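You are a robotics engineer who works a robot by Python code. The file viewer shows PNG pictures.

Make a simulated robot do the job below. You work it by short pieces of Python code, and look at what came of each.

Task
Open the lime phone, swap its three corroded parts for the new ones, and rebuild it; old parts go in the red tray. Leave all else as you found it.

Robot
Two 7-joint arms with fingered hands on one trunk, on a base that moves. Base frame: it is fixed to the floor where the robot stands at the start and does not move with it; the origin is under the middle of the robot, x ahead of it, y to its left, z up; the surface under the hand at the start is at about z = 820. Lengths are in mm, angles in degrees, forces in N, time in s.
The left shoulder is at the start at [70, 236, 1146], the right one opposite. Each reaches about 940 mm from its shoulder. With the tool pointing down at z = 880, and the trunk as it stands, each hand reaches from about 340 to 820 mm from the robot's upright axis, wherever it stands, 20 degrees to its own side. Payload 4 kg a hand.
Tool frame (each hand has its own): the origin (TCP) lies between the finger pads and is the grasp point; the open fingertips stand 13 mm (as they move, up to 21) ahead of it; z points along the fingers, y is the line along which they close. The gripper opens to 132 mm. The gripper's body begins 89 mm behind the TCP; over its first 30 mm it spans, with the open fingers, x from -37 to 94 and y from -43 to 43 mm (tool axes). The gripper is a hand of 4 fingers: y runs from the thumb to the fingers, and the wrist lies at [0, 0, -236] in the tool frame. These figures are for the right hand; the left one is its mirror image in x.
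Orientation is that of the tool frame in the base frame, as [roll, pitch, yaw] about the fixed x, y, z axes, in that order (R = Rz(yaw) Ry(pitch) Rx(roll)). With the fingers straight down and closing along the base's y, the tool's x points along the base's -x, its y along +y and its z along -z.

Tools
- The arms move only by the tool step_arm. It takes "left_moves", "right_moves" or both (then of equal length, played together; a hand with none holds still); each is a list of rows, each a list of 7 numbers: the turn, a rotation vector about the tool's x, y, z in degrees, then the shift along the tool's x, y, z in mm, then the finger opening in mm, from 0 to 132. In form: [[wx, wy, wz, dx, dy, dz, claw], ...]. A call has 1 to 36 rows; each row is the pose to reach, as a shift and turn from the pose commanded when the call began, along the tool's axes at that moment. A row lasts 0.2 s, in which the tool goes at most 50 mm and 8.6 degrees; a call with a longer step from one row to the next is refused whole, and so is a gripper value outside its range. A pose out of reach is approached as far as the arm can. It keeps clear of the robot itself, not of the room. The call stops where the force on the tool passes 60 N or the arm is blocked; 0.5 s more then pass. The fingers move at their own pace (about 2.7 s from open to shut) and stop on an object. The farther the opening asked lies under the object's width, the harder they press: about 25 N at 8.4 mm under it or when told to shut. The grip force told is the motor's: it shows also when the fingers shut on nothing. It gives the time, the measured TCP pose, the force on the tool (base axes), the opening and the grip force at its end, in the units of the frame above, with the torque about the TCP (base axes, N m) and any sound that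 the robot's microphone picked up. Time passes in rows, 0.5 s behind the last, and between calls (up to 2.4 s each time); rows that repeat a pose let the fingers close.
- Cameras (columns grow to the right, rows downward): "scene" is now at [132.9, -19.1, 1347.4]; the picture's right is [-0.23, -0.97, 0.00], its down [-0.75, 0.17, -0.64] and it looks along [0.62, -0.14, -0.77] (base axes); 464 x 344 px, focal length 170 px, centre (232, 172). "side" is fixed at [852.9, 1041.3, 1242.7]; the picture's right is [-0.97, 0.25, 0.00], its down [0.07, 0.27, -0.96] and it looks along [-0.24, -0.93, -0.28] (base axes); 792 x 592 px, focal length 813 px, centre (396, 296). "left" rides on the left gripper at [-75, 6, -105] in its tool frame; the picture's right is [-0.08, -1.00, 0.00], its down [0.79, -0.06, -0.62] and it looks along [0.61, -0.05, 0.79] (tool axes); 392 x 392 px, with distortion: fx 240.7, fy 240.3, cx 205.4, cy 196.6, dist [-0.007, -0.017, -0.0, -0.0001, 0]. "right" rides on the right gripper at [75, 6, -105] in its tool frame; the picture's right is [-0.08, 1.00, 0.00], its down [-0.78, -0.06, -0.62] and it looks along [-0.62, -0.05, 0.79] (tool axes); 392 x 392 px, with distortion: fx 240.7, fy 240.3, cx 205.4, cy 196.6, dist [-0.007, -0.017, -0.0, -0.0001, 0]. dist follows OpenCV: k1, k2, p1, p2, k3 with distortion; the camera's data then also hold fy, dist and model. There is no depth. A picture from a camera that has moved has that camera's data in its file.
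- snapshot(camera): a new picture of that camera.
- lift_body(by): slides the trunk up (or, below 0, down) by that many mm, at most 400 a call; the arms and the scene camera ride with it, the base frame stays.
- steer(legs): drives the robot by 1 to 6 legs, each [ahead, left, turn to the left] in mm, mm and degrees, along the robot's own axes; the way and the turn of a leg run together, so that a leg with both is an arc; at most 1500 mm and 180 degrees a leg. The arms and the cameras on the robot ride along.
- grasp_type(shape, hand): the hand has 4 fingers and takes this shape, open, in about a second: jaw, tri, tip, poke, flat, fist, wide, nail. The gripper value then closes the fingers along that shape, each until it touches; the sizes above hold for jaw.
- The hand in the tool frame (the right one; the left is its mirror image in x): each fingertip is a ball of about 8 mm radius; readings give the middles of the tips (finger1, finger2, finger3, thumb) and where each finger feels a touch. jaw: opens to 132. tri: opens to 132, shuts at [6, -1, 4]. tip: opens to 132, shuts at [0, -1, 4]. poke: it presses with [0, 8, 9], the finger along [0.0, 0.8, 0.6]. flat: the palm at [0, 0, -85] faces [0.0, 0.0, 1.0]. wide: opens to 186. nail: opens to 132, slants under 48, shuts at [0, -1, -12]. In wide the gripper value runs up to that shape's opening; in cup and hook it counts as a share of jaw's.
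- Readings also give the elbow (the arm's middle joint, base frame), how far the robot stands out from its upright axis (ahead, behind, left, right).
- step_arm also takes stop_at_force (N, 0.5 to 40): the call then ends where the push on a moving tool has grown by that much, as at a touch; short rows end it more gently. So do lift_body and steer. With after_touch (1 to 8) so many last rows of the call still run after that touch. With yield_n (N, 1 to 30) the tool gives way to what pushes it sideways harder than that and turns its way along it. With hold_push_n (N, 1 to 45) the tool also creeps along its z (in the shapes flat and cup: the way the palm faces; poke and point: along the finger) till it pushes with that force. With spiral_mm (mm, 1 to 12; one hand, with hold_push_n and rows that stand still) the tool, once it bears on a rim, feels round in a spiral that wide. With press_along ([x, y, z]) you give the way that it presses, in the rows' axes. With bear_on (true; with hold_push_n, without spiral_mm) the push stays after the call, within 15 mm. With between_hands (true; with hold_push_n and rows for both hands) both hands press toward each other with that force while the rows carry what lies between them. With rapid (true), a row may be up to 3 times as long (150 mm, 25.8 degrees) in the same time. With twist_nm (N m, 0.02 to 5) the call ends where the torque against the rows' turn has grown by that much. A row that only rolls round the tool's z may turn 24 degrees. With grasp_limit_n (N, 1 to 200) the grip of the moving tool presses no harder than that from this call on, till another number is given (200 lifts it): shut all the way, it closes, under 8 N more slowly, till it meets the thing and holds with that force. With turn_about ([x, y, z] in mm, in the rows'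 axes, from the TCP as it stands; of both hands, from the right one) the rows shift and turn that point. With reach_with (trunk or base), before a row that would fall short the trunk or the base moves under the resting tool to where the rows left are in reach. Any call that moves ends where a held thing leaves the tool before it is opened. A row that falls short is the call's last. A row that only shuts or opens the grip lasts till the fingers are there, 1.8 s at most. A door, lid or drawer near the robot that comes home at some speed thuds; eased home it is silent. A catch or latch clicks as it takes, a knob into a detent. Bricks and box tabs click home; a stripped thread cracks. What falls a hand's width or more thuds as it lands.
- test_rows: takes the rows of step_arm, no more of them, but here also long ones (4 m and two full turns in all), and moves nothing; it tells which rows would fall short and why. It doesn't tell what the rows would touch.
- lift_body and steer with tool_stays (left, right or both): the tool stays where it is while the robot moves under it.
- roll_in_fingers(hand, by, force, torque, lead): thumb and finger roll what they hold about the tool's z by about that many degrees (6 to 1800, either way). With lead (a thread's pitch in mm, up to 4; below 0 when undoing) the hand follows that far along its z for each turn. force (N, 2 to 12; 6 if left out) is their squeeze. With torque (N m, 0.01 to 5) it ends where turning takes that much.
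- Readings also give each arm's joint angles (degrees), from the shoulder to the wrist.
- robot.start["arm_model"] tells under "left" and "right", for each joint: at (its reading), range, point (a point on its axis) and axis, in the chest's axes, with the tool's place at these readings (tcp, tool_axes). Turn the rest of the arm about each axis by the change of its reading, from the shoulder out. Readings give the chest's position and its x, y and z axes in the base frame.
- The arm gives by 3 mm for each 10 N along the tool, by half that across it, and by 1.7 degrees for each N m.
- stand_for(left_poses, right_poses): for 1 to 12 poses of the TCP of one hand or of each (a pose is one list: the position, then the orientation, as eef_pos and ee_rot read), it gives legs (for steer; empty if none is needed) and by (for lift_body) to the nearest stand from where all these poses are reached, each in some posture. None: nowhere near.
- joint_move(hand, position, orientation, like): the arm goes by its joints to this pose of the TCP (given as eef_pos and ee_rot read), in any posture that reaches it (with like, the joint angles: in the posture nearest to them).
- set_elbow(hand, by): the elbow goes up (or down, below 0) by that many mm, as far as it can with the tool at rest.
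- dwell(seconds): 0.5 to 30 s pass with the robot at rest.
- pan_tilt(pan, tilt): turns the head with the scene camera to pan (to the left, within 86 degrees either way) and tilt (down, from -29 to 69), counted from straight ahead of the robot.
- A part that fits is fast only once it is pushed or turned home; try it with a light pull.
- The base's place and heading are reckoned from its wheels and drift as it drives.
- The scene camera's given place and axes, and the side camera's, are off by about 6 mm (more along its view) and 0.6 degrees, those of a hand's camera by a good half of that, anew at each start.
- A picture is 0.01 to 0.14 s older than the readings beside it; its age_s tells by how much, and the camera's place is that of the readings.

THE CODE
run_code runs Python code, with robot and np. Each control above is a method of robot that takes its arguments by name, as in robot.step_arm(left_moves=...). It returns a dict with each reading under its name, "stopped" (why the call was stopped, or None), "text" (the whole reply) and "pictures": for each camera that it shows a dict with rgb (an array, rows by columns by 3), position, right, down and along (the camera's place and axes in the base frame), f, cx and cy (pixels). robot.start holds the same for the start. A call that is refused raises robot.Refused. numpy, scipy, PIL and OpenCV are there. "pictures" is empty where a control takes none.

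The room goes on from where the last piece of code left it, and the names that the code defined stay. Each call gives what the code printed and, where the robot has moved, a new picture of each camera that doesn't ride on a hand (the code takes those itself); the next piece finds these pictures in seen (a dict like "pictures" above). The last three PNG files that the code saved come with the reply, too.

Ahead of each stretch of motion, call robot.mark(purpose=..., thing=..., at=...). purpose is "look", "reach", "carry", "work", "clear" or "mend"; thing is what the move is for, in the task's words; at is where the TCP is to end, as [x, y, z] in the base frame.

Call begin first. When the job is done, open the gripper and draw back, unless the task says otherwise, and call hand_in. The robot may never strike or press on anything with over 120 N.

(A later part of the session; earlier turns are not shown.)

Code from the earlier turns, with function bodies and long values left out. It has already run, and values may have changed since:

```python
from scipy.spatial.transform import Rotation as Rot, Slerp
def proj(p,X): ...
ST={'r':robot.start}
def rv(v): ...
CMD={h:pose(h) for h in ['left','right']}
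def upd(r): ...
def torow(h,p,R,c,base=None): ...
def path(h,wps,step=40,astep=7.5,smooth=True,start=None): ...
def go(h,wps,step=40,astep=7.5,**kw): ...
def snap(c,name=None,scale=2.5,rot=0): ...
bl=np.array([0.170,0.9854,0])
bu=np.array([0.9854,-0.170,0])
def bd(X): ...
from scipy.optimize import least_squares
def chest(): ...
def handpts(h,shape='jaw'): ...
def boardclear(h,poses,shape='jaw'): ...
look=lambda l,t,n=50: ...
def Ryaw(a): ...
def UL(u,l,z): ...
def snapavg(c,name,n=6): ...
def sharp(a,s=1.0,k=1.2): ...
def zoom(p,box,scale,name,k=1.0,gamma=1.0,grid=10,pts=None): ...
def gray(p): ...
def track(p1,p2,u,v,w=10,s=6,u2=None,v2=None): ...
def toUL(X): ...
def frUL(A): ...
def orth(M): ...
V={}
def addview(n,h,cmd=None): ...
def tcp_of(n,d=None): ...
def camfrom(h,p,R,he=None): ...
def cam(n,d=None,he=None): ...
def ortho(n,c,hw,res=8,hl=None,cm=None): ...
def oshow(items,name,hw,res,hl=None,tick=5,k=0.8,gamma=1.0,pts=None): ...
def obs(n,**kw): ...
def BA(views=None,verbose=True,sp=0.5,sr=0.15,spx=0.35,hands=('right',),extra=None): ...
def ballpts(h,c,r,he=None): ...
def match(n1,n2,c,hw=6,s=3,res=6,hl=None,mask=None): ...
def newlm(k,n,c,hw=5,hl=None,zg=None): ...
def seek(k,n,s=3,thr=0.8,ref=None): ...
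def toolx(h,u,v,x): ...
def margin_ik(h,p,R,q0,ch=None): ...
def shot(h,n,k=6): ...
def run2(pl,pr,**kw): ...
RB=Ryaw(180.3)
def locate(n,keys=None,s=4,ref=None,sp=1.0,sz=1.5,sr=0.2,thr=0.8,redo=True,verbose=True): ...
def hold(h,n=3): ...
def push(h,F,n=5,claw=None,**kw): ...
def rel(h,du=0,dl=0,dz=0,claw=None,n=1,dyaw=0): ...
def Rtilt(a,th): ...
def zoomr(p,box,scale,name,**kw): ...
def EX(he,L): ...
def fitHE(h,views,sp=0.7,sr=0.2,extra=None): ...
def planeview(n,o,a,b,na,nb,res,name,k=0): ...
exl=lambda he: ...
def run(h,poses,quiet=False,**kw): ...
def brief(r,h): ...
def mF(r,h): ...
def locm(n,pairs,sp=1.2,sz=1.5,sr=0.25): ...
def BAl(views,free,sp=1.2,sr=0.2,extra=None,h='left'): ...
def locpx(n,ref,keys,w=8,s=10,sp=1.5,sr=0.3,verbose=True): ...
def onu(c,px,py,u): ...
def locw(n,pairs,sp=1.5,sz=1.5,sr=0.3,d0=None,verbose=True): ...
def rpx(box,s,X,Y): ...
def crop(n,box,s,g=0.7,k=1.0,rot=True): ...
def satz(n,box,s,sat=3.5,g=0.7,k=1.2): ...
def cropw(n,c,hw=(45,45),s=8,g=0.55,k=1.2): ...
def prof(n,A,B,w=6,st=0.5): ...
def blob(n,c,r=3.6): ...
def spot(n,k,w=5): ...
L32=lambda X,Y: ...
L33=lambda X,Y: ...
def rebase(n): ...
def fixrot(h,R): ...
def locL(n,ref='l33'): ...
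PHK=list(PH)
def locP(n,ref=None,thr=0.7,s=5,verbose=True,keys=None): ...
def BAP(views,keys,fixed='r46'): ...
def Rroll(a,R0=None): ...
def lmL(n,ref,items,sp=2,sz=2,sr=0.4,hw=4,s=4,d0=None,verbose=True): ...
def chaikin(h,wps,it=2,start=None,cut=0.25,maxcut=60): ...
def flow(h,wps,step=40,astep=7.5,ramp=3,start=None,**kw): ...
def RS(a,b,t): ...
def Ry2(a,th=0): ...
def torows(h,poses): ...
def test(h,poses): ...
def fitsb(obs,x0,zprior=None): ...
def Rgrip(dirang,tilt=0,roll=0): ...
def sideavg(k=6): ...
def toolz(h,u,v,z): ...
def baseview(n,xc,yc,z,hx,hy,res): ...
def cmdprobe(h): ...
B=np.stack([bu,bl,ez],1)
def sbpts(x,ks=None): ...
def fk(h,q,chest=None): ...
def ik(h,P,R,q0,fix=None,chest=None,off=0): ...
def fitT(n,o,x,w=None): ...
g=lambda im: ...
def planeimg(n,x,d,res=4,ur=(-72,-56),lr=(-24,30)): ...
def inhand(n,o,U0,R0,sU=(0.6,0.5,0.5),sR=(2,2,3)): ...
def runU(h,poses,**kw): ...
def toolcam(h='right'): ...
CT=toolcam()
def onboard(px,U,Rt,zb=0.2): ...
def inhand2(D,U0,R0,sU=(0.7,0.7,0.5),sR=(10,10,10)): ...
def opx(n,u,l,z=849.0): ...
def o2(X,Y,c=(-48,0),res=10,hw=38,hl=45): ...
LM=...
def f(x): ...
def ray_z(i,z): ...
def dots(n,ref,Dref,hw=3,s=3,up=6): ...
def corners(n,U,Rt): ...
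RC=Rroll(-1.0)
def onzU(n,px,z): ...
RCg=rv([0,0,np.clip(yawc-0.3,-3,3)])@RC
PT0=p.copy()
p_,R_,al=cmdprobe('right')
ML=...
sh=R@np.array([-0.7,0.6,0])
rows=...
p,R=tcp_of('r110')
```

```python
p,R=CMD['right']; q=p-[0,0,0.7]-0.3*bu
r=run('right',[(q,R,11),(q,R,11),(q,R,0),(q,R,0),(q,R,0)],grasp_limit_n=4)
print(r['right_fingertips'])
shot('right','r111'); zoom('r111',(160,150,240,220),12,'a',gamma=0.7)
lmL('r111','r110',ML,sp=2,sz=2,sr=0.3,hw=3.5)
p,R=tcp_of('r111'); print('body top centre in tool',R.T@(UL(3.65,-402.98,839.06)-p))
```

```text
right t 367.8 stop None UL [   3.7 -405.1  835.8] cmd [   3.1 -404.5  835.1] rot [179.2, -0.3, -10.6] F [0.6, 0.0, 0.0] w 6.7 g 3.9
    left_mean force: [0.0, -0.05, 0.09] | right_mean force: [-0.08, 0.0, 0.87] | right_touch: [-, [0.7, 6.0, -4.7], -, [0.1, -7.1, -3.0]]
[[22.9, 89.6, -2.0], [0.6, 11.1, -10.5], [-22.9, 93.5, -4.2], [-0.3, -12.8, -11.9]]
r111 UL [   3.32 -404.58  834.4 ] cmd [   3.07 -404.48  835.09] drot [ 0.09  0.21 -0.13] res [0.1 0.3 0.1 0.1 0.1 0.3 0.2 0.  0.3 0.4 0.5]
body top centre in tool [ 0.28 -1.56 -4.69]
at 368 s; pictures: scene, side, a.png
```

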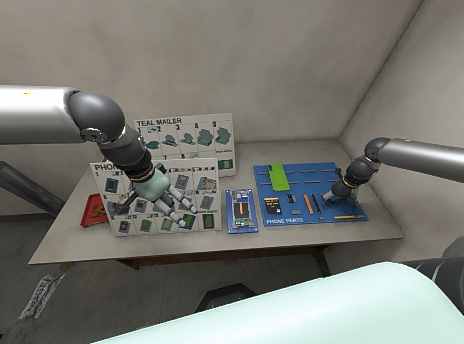

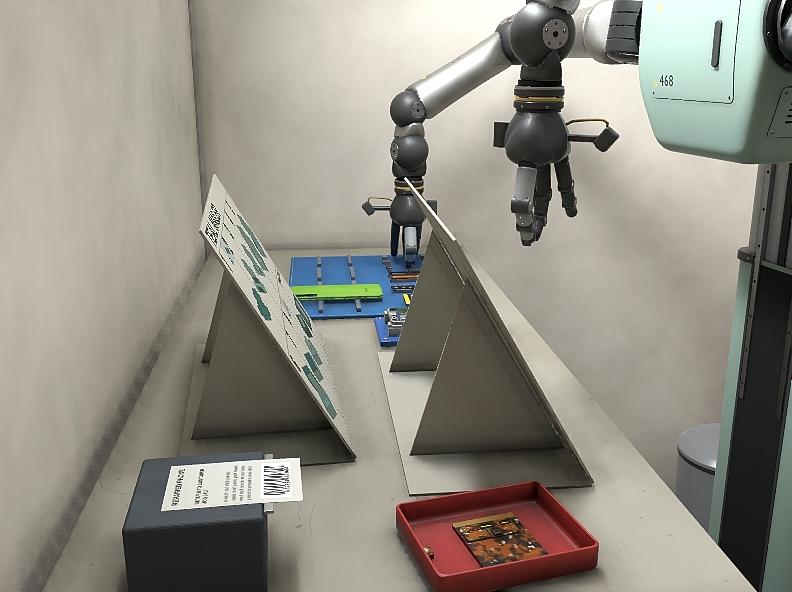

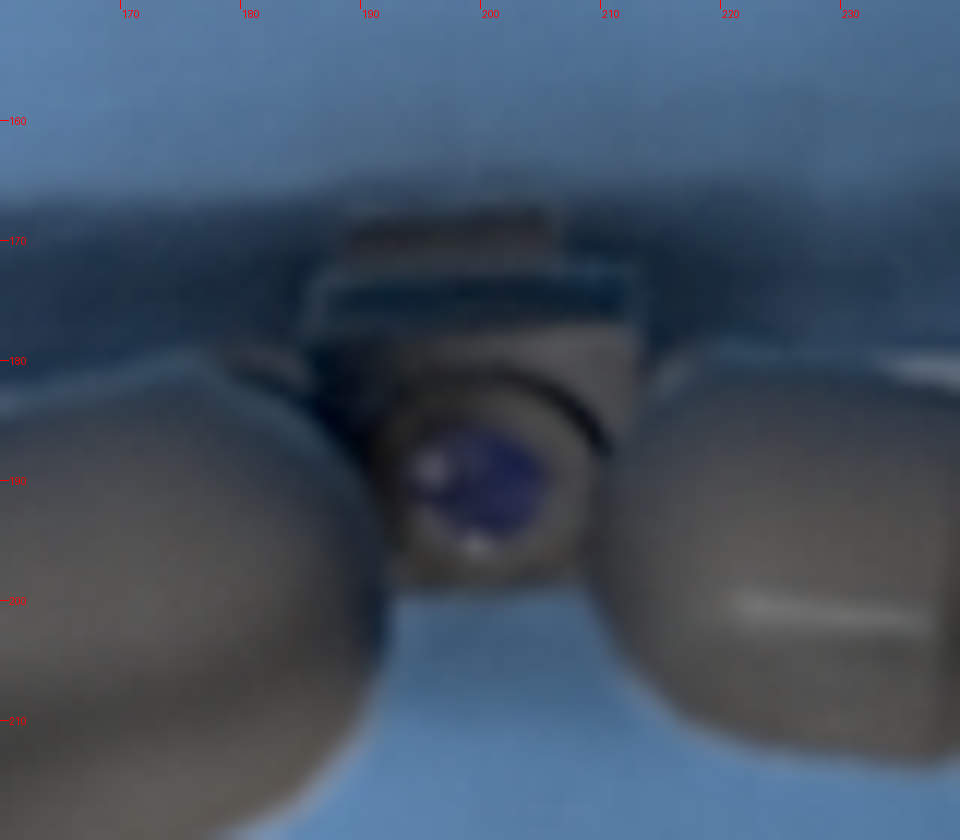

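```python
p,R=CMD['right']; PCAM=UL(65.7,25.7,851.3)
robot.mark(purpose='carry',thing='new camera',at=[float(x) for x in PCAM])
r=run('right',[(p+[0,0,z],R,0) for z in (1.5,5,11,18,24)])
print(r['right_fingertips'])
shot('right','r112'); zoom('r112',(160,150,240,220),12,'a',gamma=0.7)
oshow([('l79',(58,22,850.5))],'b',24,18,hl=22,gamma=0.7)
oshow([('l96',(58,22,850.5))],'c',24,18,hl=22,gamma=0.7)
```

```text
right t 369.2 stop None UL [   3.7 -404.3  859.3] cmd [   3.1 -404.5  859.1] rot [179.2, -0.3, -10.6] F [0.4, -0.6, -0.4] w 6.7 g 3.8
    right_touch: [-, [0.1, 6.5, -2.9], -, [-0.6, -6.9, -3.5]]
[[23.3, 87.1, -1.8], [0.6, 11.1, -10.5], [-22.6, 94.0, -5.5], [-0.3, -12.8, -11.9]]
at 369 s; pictures: scene, side, a.png, b.png, c.png
```

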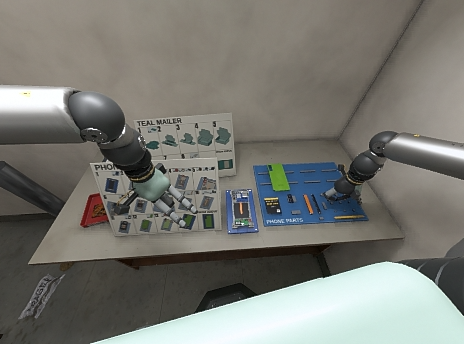

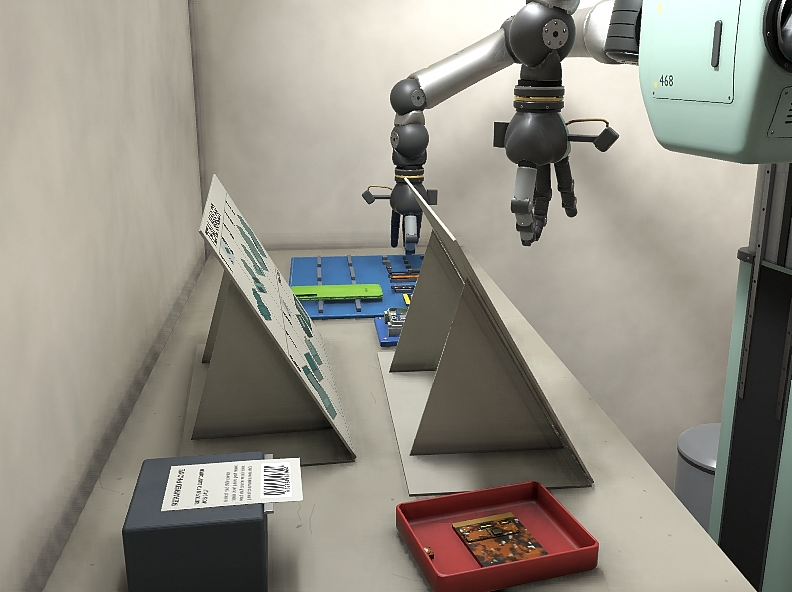

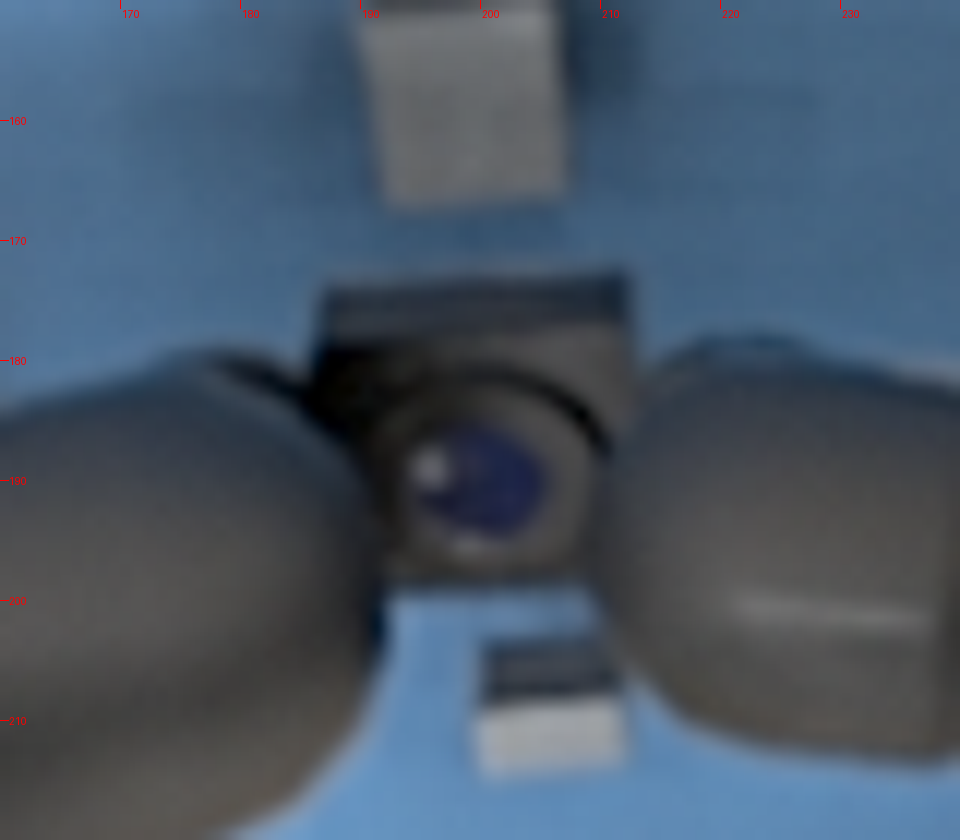

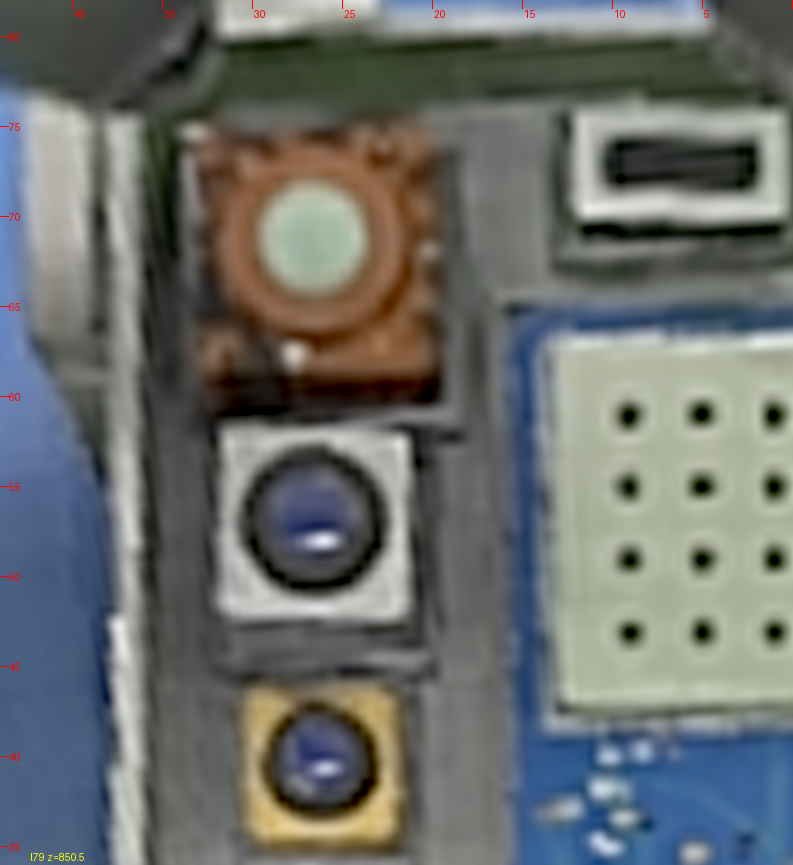

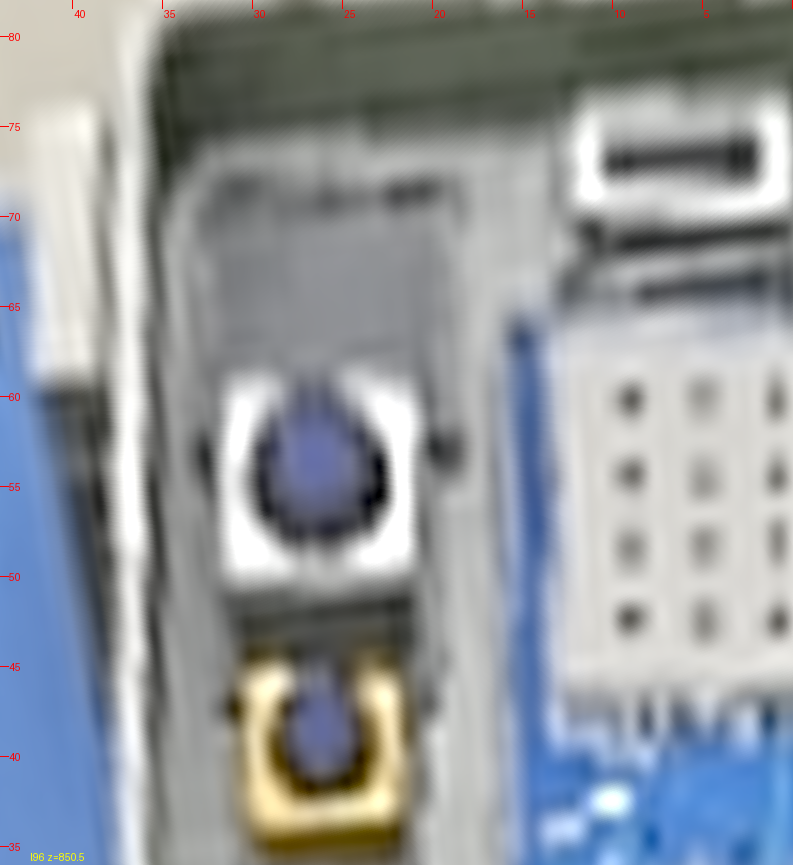

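```python
RCi=rv([0,0,0.2])@RC
p,R=CMD['right']
ps=flow('right',[(p+[0,0,35],R,0),(UL(65.7,0,895),RCi,0),(UL(65.7,25.7,882),RCi,0),(UL(65.7,25.7,863),RCi,0)],step=35,ramp=3)
print(len(ps),test('right',ps)[:60])
r=run('right',ps)
shot('right','r113',k=10); zoom('r113',(140,120,280,230),8,'a',gamma=0.7); zoom('r113',(0,0,392,392),3,'b',gamma=0.8,grid=20)
print(PHK); locP('r113',ref='r55')
```

```text
17 every row is in reach
right fingertips at the last pose, as 
right t 373.1 stop None UL [ 64.8  26.7 864.6] cmd [ 65.7  25.7 863. ] rot [179.0, -0.4, -9.1] F [0.0, 1.0, 0.2] w 6.7 g 4.3
    right_touch: [-, [-0.1, 7.6, -2.5], -, [-0.2, -5.7, -4.8]]
['sh1', 'sh2', 'mb1', 'mb3', 'fc', 'ear', 'gold', 'chip', 'mb4', 'silv']
Traceback (most recent call last):
  File "code255", line 8, in <module>
    print(PHK); locP('r113',ref='r55')
                ~~~~^^^^^^^^^^^^^^^^^^
  File "code126", line 8, in locP
    return locate(n,keys or PHK,ref=ref,thr=thr,s=s,sp=2,sz=2,sr=0.2,verbose=verbose)
  File "code33", line 7, in locate
    seek(k,n,s=s if it==0 else 2,thr=thr,ref=rf)
    ~~~~^^^^^^^^^^^^^^^^^^^^^^^^^^^^^^^^^^^^^^^^
  File "code18", line 17, in seek
    c=toUL(onz(cam(n0),*V[n0]['obs'][k],LM[k][2])); q=proj(cam(n),frUL(c))[0]
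                                        ~~^^^
TypeError: list indices must be integers or slices, not str
at 373 s; pictures: scene, side, a.png, b.png
```

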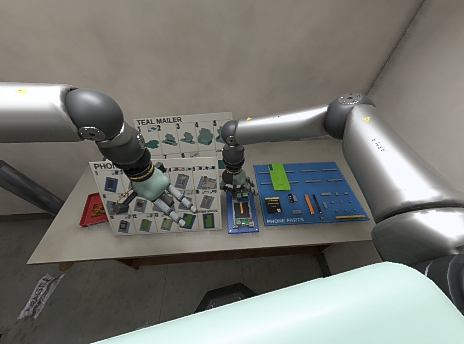

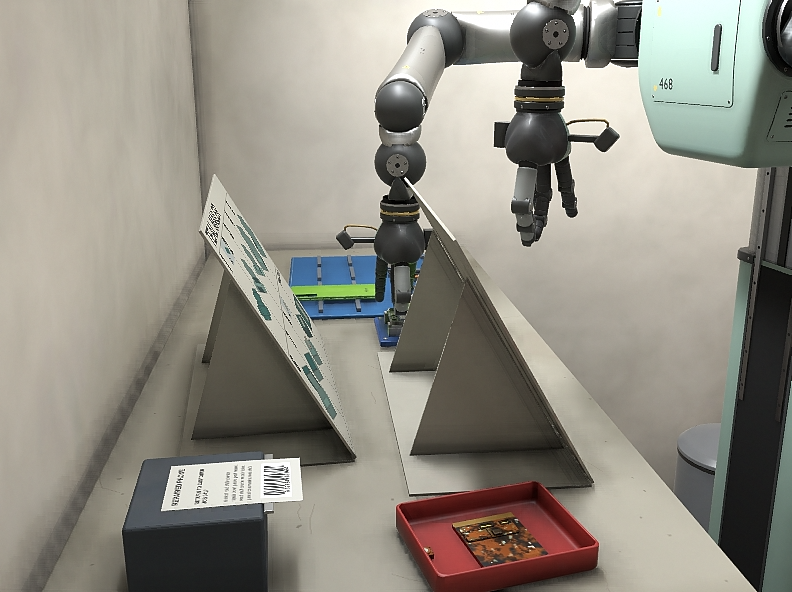

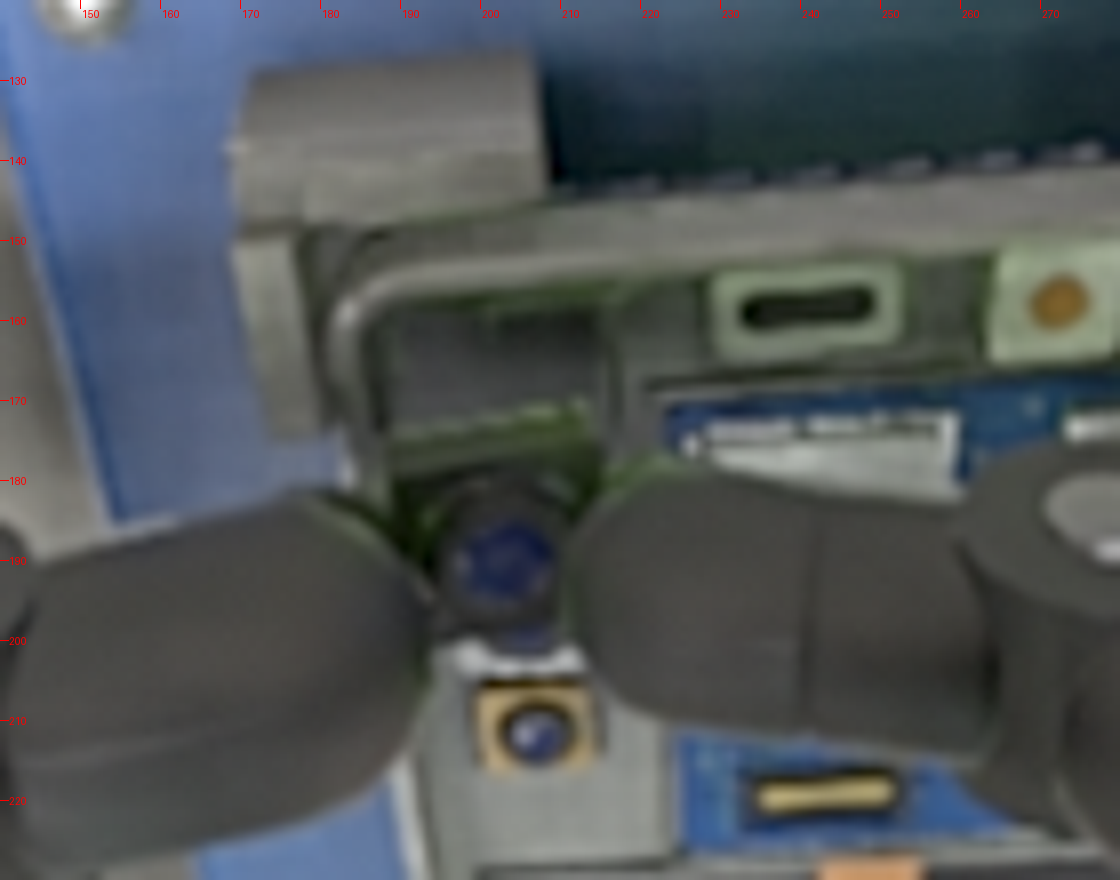

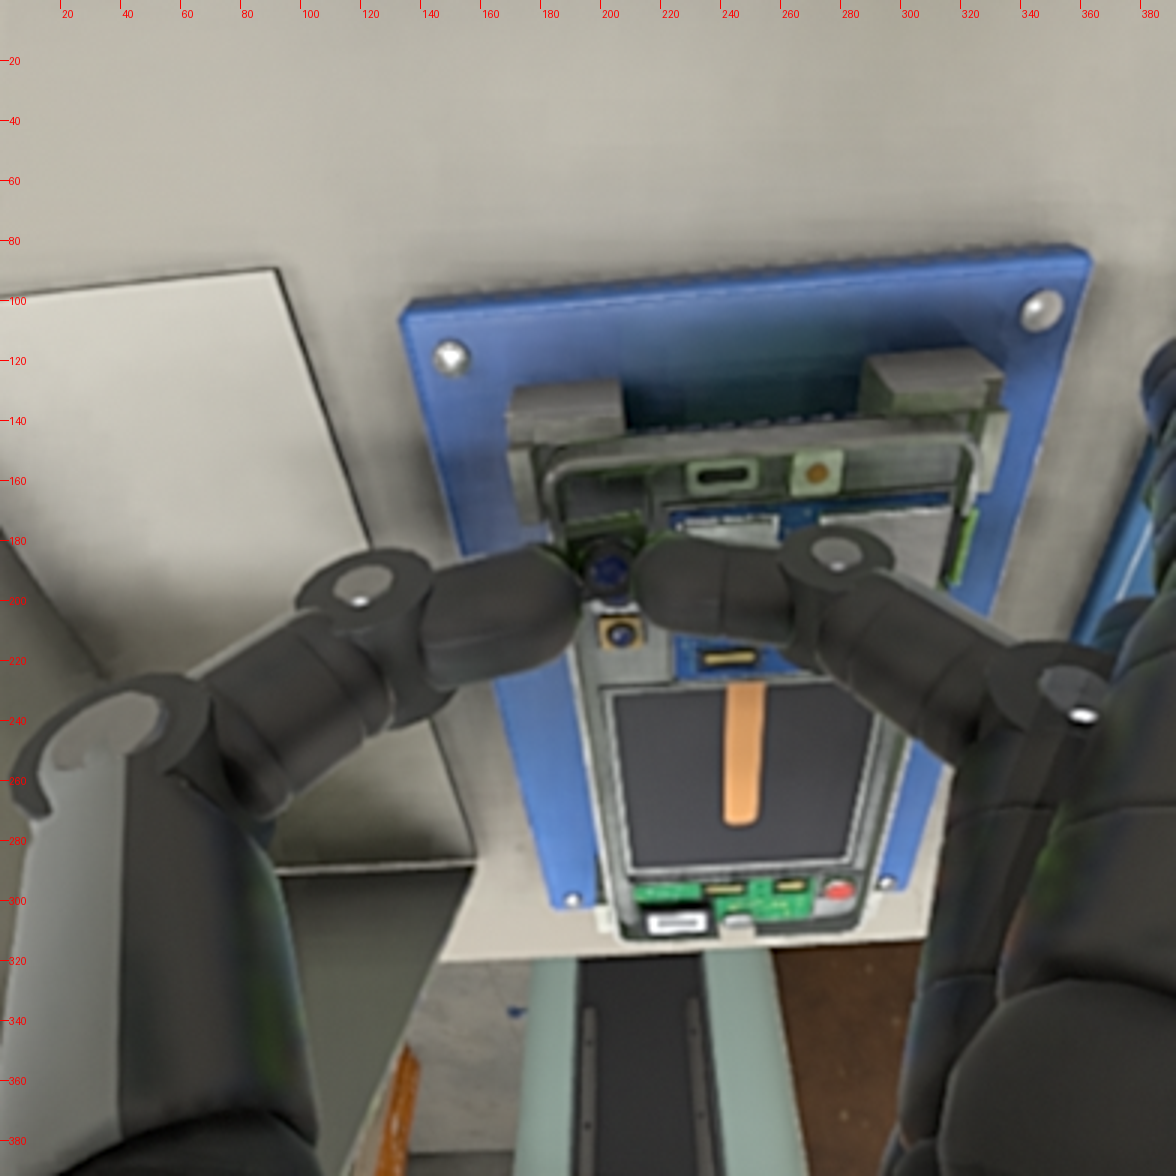

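```python
LMlist=LM; LM={}
keys=set(k for n in V for k in V[n]['obs'])
for k in sorted(keys):
    ns=[n for n in V if k in V[n]['obs'] and (k not in PHK or (n[0]=='r' and int(re.sub(r'\D','',n))>=45) or (n[0]=='l' and int(re.sub(r'\D','',n))>=32))] if (re:=__import__('re')) else []
    if len(ns)<2: continue
    s_=least_squares(lambda X:np.concatenate([proj(cam(n),frUL(X))[0]-np.array(V[n]['obs'][k]) for n in ns]),[0,0,850.],loss='soft_l1')
    LM[k]=s_.x
    if k in PHK: print(k,len(ns),s_.x.round(2),np.sqrt(np.mean(s_.fun**2)).round(2))
zoom('r113',(180,160,225,210),20,'a',gamma=0.5); zoom('r112',(180,160,225,210),20,'b',gamma=0.6)
print(ST['r']['right_fingertips'])
```

```text
chip 23 [ 38.88 -18.52 850.57] 0.13
ear 23 [ 72.     6.45 850.89] 0.09
fc 24 [ 71.51  -9.3  851.59] 0.32
gold 19 [ 39.12  25.66 852.64] 0.05
mb1 24 [ 38.64   9.72 850.72] 0.24
mb3 21 [ 60.53  -6.47 849.96] 0.06
mb4 27 [ 36.07 -27.97 850.2 ] 0.12
sh1 28 [ 56.4    7.41 851.54] 0.14
sh2 26 [ 48.32   3.09 851.52] 0.09
silv 27 [ 51.1   25.67 853.87] 0.1
[[23.3, 87.1, -1.8], [0.2, 11.2, -10.4], [-22.5, 93.7, -3.9], [-0.5, -12.8, -14.6]]
at 373 s; pictures: a.png, b.png
```

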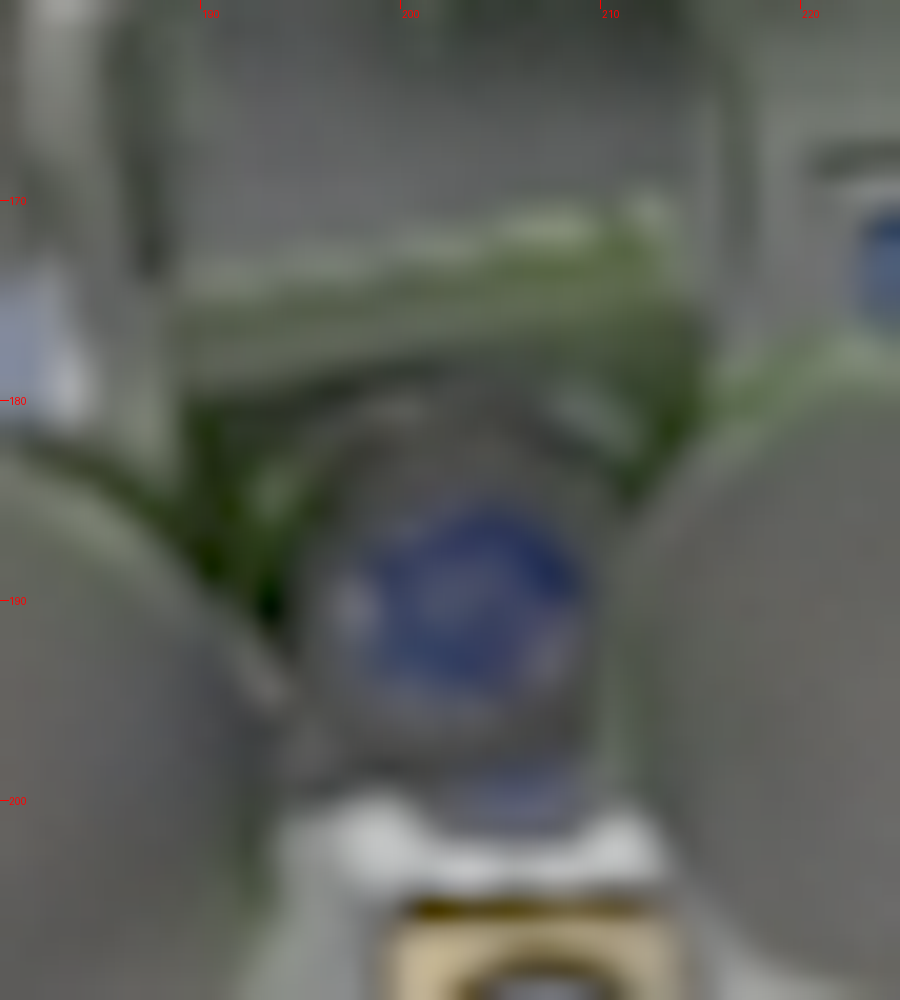

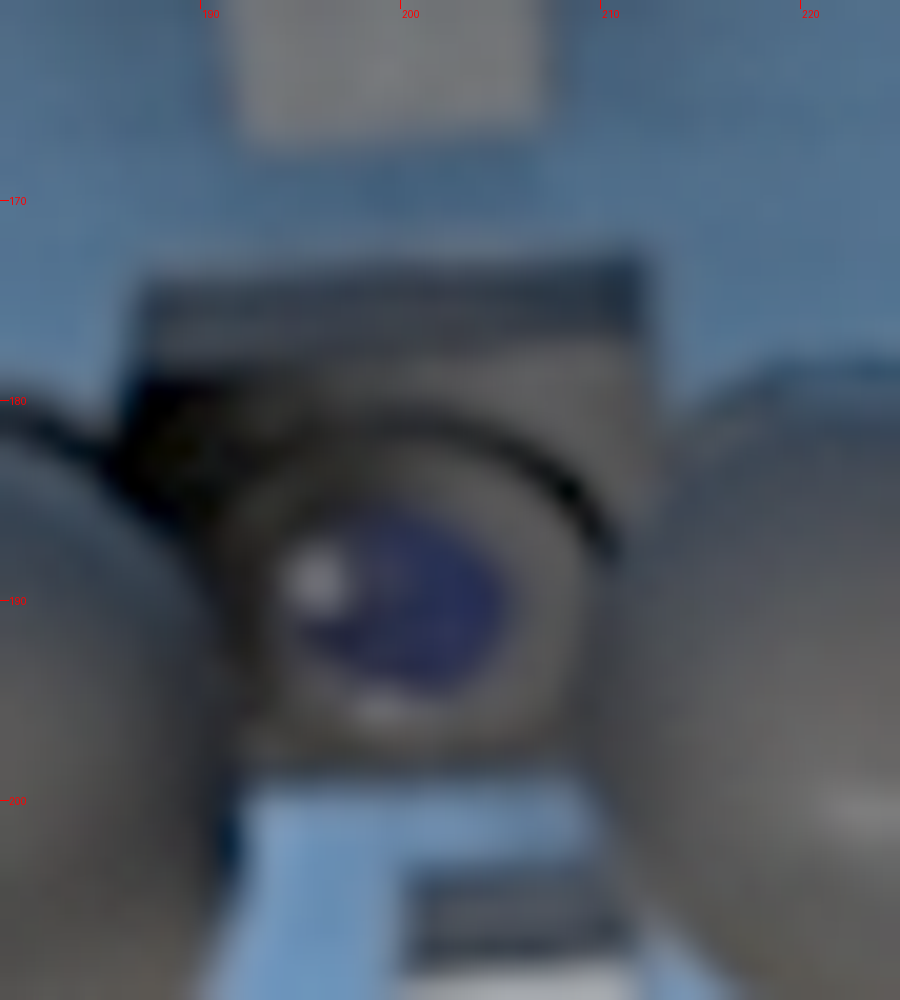

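```python
locP('r113',ref='r55')
def boxpts(x,a,hh):
    Rq=rv(x[3:]); M=np.array([[a,-a,hh],[a,a,hh],[a,-a,0],[a,a,0],[0,0,-1.1],[-a,0,0]]); return x[:3]+(Rq@M.T).T
Q112=np.array([(186.5,173.6),(212.3,172.2),(185.8,179.2),(212.8,176.4),(200.3,190.2),(201,198.8)])
s_=least_squares(lambda v:np.r_[(proj(CT,boxpts(v[:6],v[6],v[7]))-Q112).ravel()/.4,(v[2]+4.7)/.3,v[3:6]/3],[0,-.5,-4.7,0,0,0,6.65,4.5]); print(s_.x.round(2),(s_.fun*.4).round(1)); xb0=s_.x[:6]; ab,hb=s_.x[6:]
Q113=np.array([(188.6,175.2),(213.2,170.4),(189,180.4),(215,175),(203.3,190.3),(204,198.7)])
c0_=xb0[:3]+rv(xb0[3:])@np.array([0,ab,1.6])
def fb(v):
    c=v[:3]+rv(v[3:])@np.array([0,ab,1.6])
    return np.r_[(proj(CT,boxpts(v,ab,hb))-Q113).ravel()/.5,(c-c0_)[[0,2]]/.5,(v[3:]-xb0[3:])/[15,4,3]]
s_=least_squares(fb,xb0); xb1=s_.x; print(xb1.round(2),(s_.fun*.5).round(1))
p,R=tcp_of('r113')
for nm,m in dict(RB_far=[ab,ab,hb],RB_near=[-ab,ab,hb],LB_far=[ab,-ab,hb],LB_near=[-ab,-ab,hb],top=[0,0,0]).items(): print(nm,toUL(p+R@(xb1[:3]+rv(xb1[3:])@np.array(m))).round(2))
oshow([('r113',(62,24,849.5))],'a',20,20,hl=20,gamma=0.6)
oshow([('r55',(62,24,853.8))],'b',20,20,hl=20,gamma=0.6)
```

```text
no landmarks
[ 0.15 -0.53 -4.7   1.76 -0.14  1.05  6.29  4.36] [-0.3  0.2 -0.  -0.2  0.1 -0.4 -0.1  0.5  0.  -0.2  0.3  0.1 -0.   0.2 -0.   0.1]
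[ 0.48  0.94 -5.26 11.44  0.23  0.46] [-1.  -0.1  0.1  0.4 -0.2 -0.3  0.4  0.5  0.4 -0.3  0.3  0.1  0.4  0.5  0.3  0.  -0.1]
RB_far [ 72.48  19.47 862.87]
RB_near [ 59.91  19.46 862.83]
LB_far [ 72.47  31.83 865.15]
LB_near [ 59.9   31.83 865.11]
top [ 66.18  24.86 868.28]
at 373 s; pictures: a.png, b.png
```

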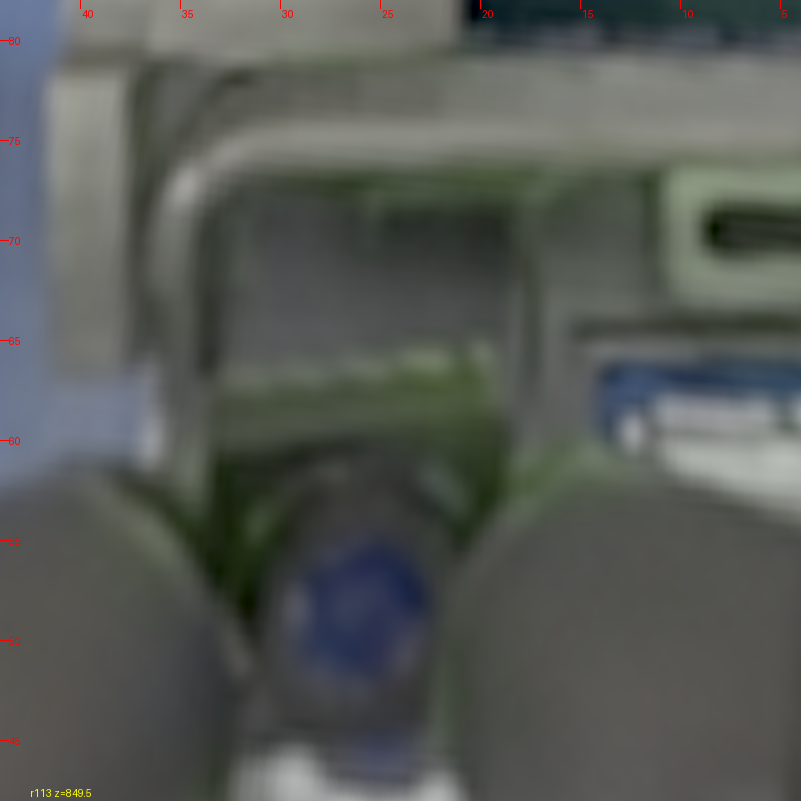

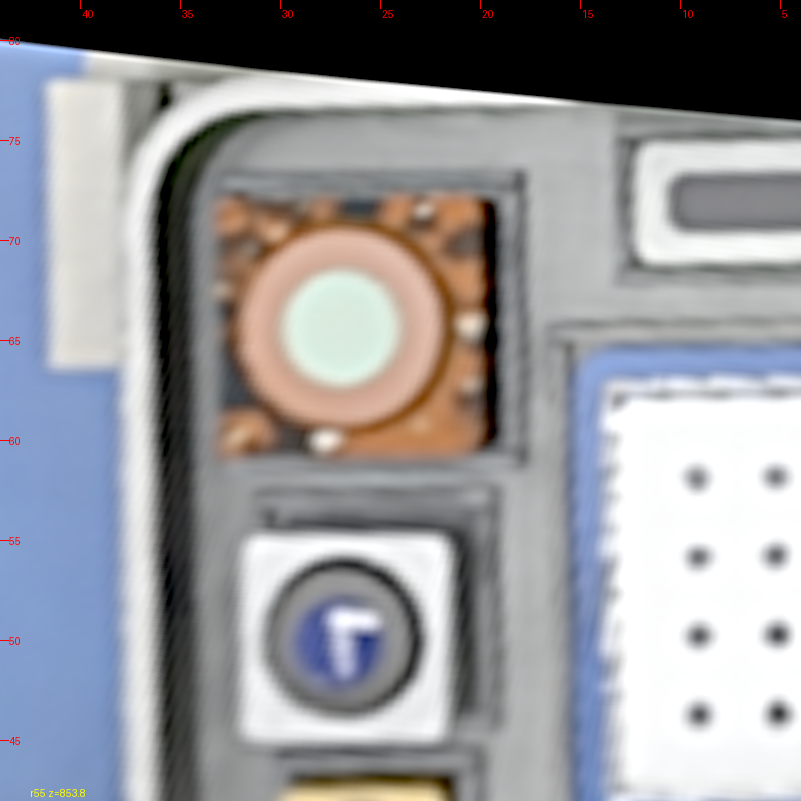

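```python
for i in range(45,76):
    n='r%d'%i; p,R=tcp_of(n); print(n,toUL(p).round(1),(B.T@np.degrees(Rot.from_matrix(R@RB.T).as_rotvec())).round(0),V[n].get('w_'),end=' | ')
FE=[(72,6.45,850.9),(71.5,-9.3,851.6),(89.26,53.75,831.83),(90.1,-51.39,831.83),(39.1,25.7,852.6),(28,3.9,850.9),(64,14.5,849.9),(62,-1,851.6),(75.5,35,854.4),(75.5,-35,854.4),(81,21,848.3),(81,-22,848.3),(63,40,848.3),(-33,-0.4,848.7),(-64.0,-29.8,851.8)]
print()
for ref in ('r47','r48','r57','r58','r59','r71','r72'):
    try:
        print(ref,end=' '); lmL('r113',ref,FE,sp=2,sz=2,sr=0.3,hw=3.5,d0=np.zeros(6))
    except Exception as e: print(e)
```

```text
r45 [ 34.5  -4.8 884.2] [-0.  0. -0.] 46.7 | r46 [ 27.4  -6.1 856.1] [ 0. -0. -0.] 39.8 | r47 [ 27.7  -6.9 850.7] [-0. -0. -0.] 36.6 | r48 [ 27.3  -8.7 849.5] [-0.  0. -0.] 22.5 | r49 [ 27.9  -6.8 849.9] [ 0. -0. -0.] 22.3 | r50 [ 27.6  -1.9 852.4] [ 0. -0. -0.] 37.5 | r51 [ 28.6  -1.8 849.3] [-0. -0. -0.] 33.6 | r52 [  46.5 -390.   844. ] [-0. -0.  0.] 33.7 | r53 [  48.  -390.   834.6] [0. 0. 0.] 33.7 | r54 [  48.  -390.   846.6] [0. 0. 0.] 38.7 | r55 [  4.    2.6 854.2] [ 0. -0. -0.] 10.5 | r56 [  4.5   3.9 849. ] [ 0.  0. -0.] 10.6 | r57 [  4.4   3.8 849.3] [ 0.  0. -0.] 6.5 | r58 [  4.4   4.1 850.8] [-0. -0. -0.] 0.0 | r59 [ 25.2   4.3 851.4] [-0.  0. -0.] 8.6 | r60 [ 25.3   4.5 848.8] [-0.  0. -0.] 9.0 | r61 [ 25.4   4.5 849.5] [-0.  0. -0.] 8.7 | r62 [ 25.    3.9 849.5] [-0.  0. -0.] 9.5 | r63 [ 25.5   4.6 849.5] [-7.  0.  0.] 9.1 | r64 [ 25.7   2.8 848.9] [-4.  0. -0.] 9.3 | r65 [ 25.6   3.9 848.7] [-4.  0.  0.] 5.5 | r66 [ 25.6   3.2 850.8] [-4.  0. -0.] 4.3 | r67 [ 40.8   2.9 866. ] [-4.  0. -0.] 4.3 | r68 [  48. -295.  843.] [-4. -0. -1.] 4.6 | r69 [  46.8 -297.3  833.2] [-4. -0. -1.] 5.3 | r70 [  46.8 -297.3  848. ] [-4. -0. -1.]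 9.7 | r71 [ 26.3 -16.1 851.5] [-4.  0. -0.] 7.1 | r72 [ 25.5 -15.8 848.8] [-4.  0. -0.] 1.7 | r73 [ 26.  -15.5 855.8] [-4.  0. -0.] 1.2 | r74 [  47.  -332.3  842. ] [-1. -0. -0.] 2.4 | r75 [  46.6 -331.7  833.3] [-1. -0. -0.] 2.4 | 
r47 r113 UL [ 66.3   27.94 863.35] cmd [ 65.69  25.7  863.  ] drot [ 0.04  0.56 -0.17] res [0.6 1.1 1.4 0.4 0.3 1.8 2.7 2.3 0.2]
r48 r113 UL [ 66.33  28.5  863.34] cmd [ 65.69  25.7  863.  ] drot [-0.17  1.02 -0.07] res [0.5 1.  1.7 0.8 2.3 2.8 2.5]
r57 r113 UL [ 63.43  27.46 859.8 ] cmd [ 65.69  25.7  863.  ] drot [-6.4   1.24 -1.53] res [4.8 0.3 0.2 3.8 5.8 2.  1. ]
r58 r113 UL [ 63.6   27.4  860.05] cmd [ 65.69  25.7  863.  ] drot [-6.19  1.15 -1.7 ] res [5.  0.3 0.2 3.7 5.7 1.9 1. ]
r59 r113 UL [ 66.12  27.84 862.99] cmd [ 65.69  25.7  863.  ] drot [ 0.13  0.73 -0.09] res [0.5 1.  1.2 0.2 1.2 1.5 1.5 3.9 1.9 0.4]
r71 r113 UL [ 65.32  27.67 862.25] cmd [ 65.69  25.7  863.  ] drot [-0.2  -0.03  0.32] res [0.8 1.2 0.4 0.4 0.4 0.6 1.7 2.1 3.3]
r72 r113 UL [ 65.31  27.6  862.2 ] cmd [ 65.69  25.7  863.  ] drot [-0.23 -0.03  0.36] res [0.8 1.1 0.3 0.4 0.3 0.3 2.  2.3 3.2]
at 373 s; pictures: none, as the robot has not moved
```

```python
V['r113']['d']=np.r_[-0.1*bu+1.55*bl+[0,0,-0.3],0,0,0]
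p,R=CMD['right']; q=p-0.6*bl-0.3*bu+[0,0,-10.3]
r=run('right',path('right',[(q+[0,0,5],R,0),(q,R,0)],step=3.5))
shot('right','r114',k=10); zoom('r114',(160,140,250,220),12,'a',gamma=0.55)
FE2=[(72,6.45,850.9),(71.5,-9.3,851.6),(89.26,53.75,831.83),(90.1,-51.39,831.83),(39.1,25.7,852.6),(28,3.9,850.9),(75.5,35,854.4),(75.5,-35,854.4),(81,21,848.3),(81,-22,848.3),(-33,-0.4,848.7),(-64.0,-29.8,851.8),(-73,17,853.4)]
lmL('r114','r113',FE2,sp=2,sz=2,sr=0.3,hw=3.5)
print(r['right_fingertips'])
```

```text
right t 374.8 stop None UL [ 63.4  26.  852.5] cmd [ 65.4  25.1 852.7] rot [179.1, -0.3, -9.2] F [0.2, 0.1, -0.1] w 7.4 g 4.1
    right_touch: [-, [0.1, 6.8, -3.9], -, [0.3, -6.9, -4.4]]
r114 UL [ 65.54  26.11 851.84] cmd [ 65.39  25.1  852.7 ] drot [-0.08  0.   -0.1 ] res [1.3 0.7 0.5 0.2 0.4 0.9 0.6 0.4 0.3 0.8 0.3 0.2 2.4]
[[23.3, 87.1, -1.8], [-0.5, 11.0, -10.1], [-22.9, 89.7, -1.8], [-0.5, -12.8, -14.6]]
at 375 s; pictures: scene, side, a.png
```

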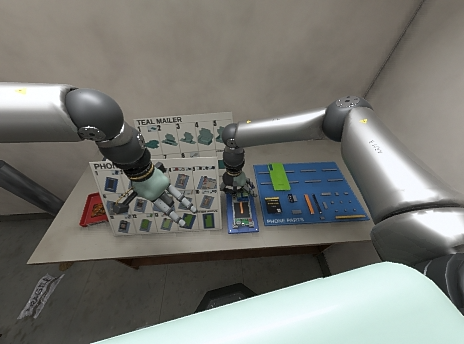

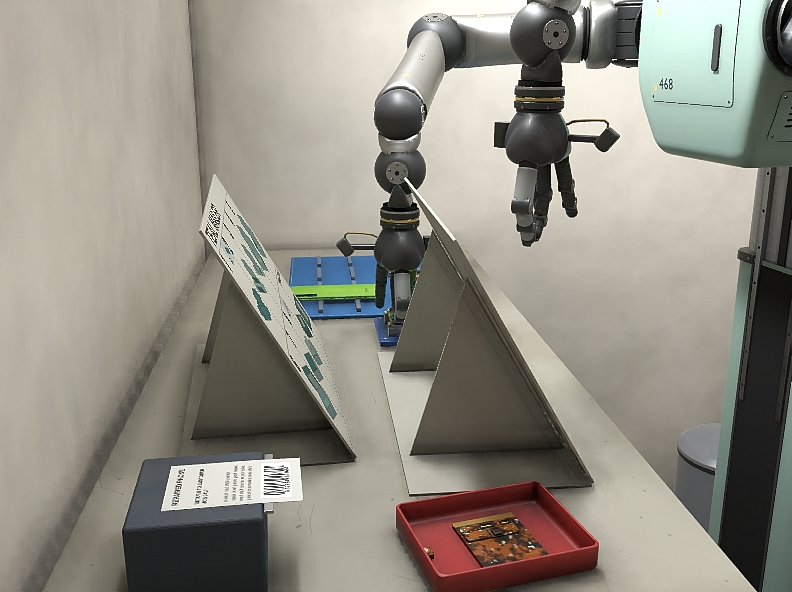

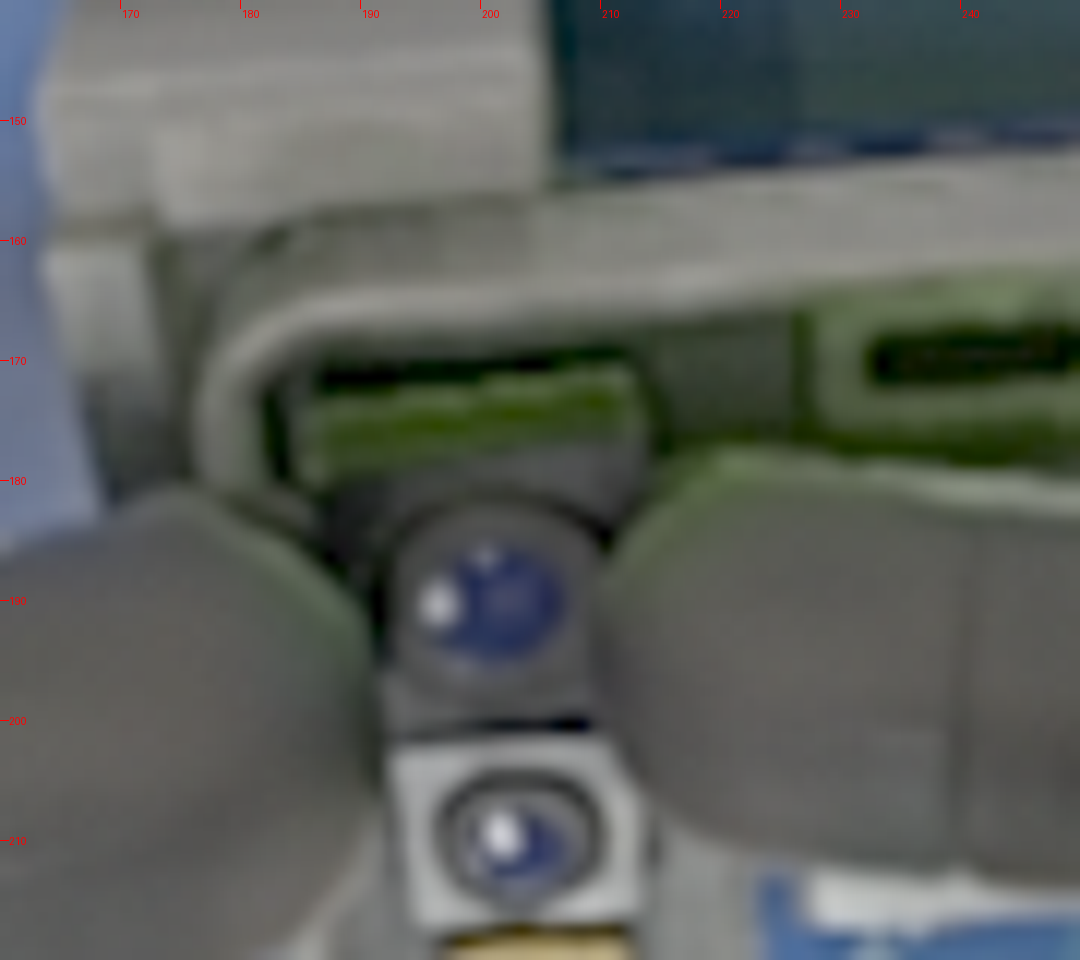

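```python
Q113=np.array([(186.8,173.3),(212.3,170.2),(186.5,179.8),(213.5,175.5),(201.5,190.0),(202,199.2)])
s_=least_squares(fb,xb1); xb2=s_.x; print(xb2.round(2),(s_.fun*.5).round(1))
p,R=tcp_of('r114')
for nm,m in dict(RB_far=[ab,ab,hb],RB_near=[-ab,ab,hb],LB_far=[ab,-ab,hb],LB_near=[-ab,-ab,hb],top=[0,0,0],bot=[0,0,hb]).items(): print(nm,toUL(p+R@(xb2[:3]+rv(xb2[3:])@np.array(m))).round(2))
oshow([('r114',(60,26,854.5)),('r55',(60,26,854.5))],'a',22,16,hl=16,gamma=0.6)
```

```text
[ 0.64 -0.02 -5.14  7.01 -0.22  0.89] [-0.5  0.8 -0.   0.8  0.2 -0.8  0.1  0.3 -0.  -0.3  0.3 -0.6  0.5  0.1  0.2 -0.  -0. ]
RB_far [ 72.4   20.38 851.97]
RB_near [ 59.83  20.48 852.03]
LB_far [ 72.51  32.88 853.27]
LB_near [ 59.94  32.99 853.32]
top [ 66.18  26.23 856.98]
bot [ 66.17  26.68 852.65]
at 375 s; pictures: a.png
```

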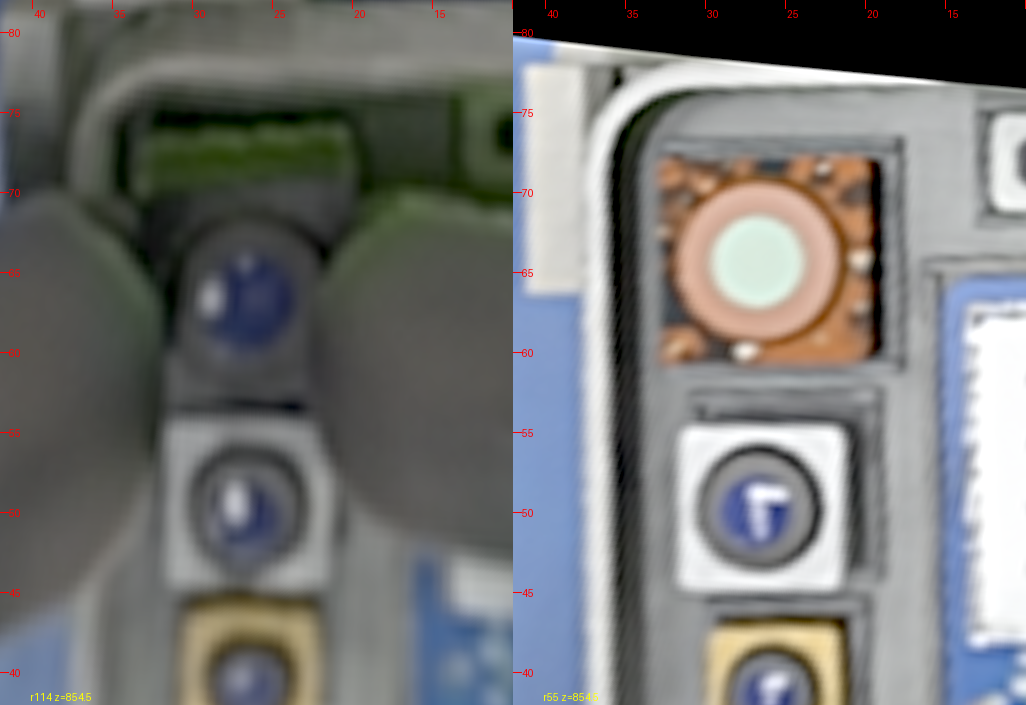

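```python
p,R=CMD['right']; b=p-0.45*bu
r=run('right',[(b-[0,0,z],R,0) for z in (0.6,1.4,2.1,2.7,3.1,3.1,3.1)])
shot('right','r115',k=10); zoom('r115',(160,140,250,220),12,'a',gamma=0.55)
lmL('r115','r114',FE2,sp=2,sz=2,sr=0.3,hw=3.5)
print(r['right_fingertips'])
```

```text
right t 376.3 stop None UL [ 63.8  26.5 849.7] cmd [ 64.9  25.1 849.6] rot [179.2, -0.3, -9.1] F [-1.3, 0.3, 4.3] w 7.4 g 3.7
    left_mean force: [0.38, 0.84, 0.34] | right_mean force: [-1.68, -0.51, 3.82] | right_touch: [-, [0.0, 5.6, -4.4], -, [-1.3, -9.3, -3.3]]
r115 UL [ 65.87  26.08 850.35] cmd [ 64.94  25.1  849.6 ] drot [ 0.04 -0.09 -0.12] res [0.4 0.3 0.1 0.3 0.1 2.1 0.3 0.3 0.3 0.4 0.  0.4 2.1]
[[23.3, 87.1, -1.8], [-0.4, 11.3, -11.6], [-22.9, 89.7, -1.8], [-0.7, -13.4, -13.4]]
at 376 s; pictures: scene, side, a.png
```

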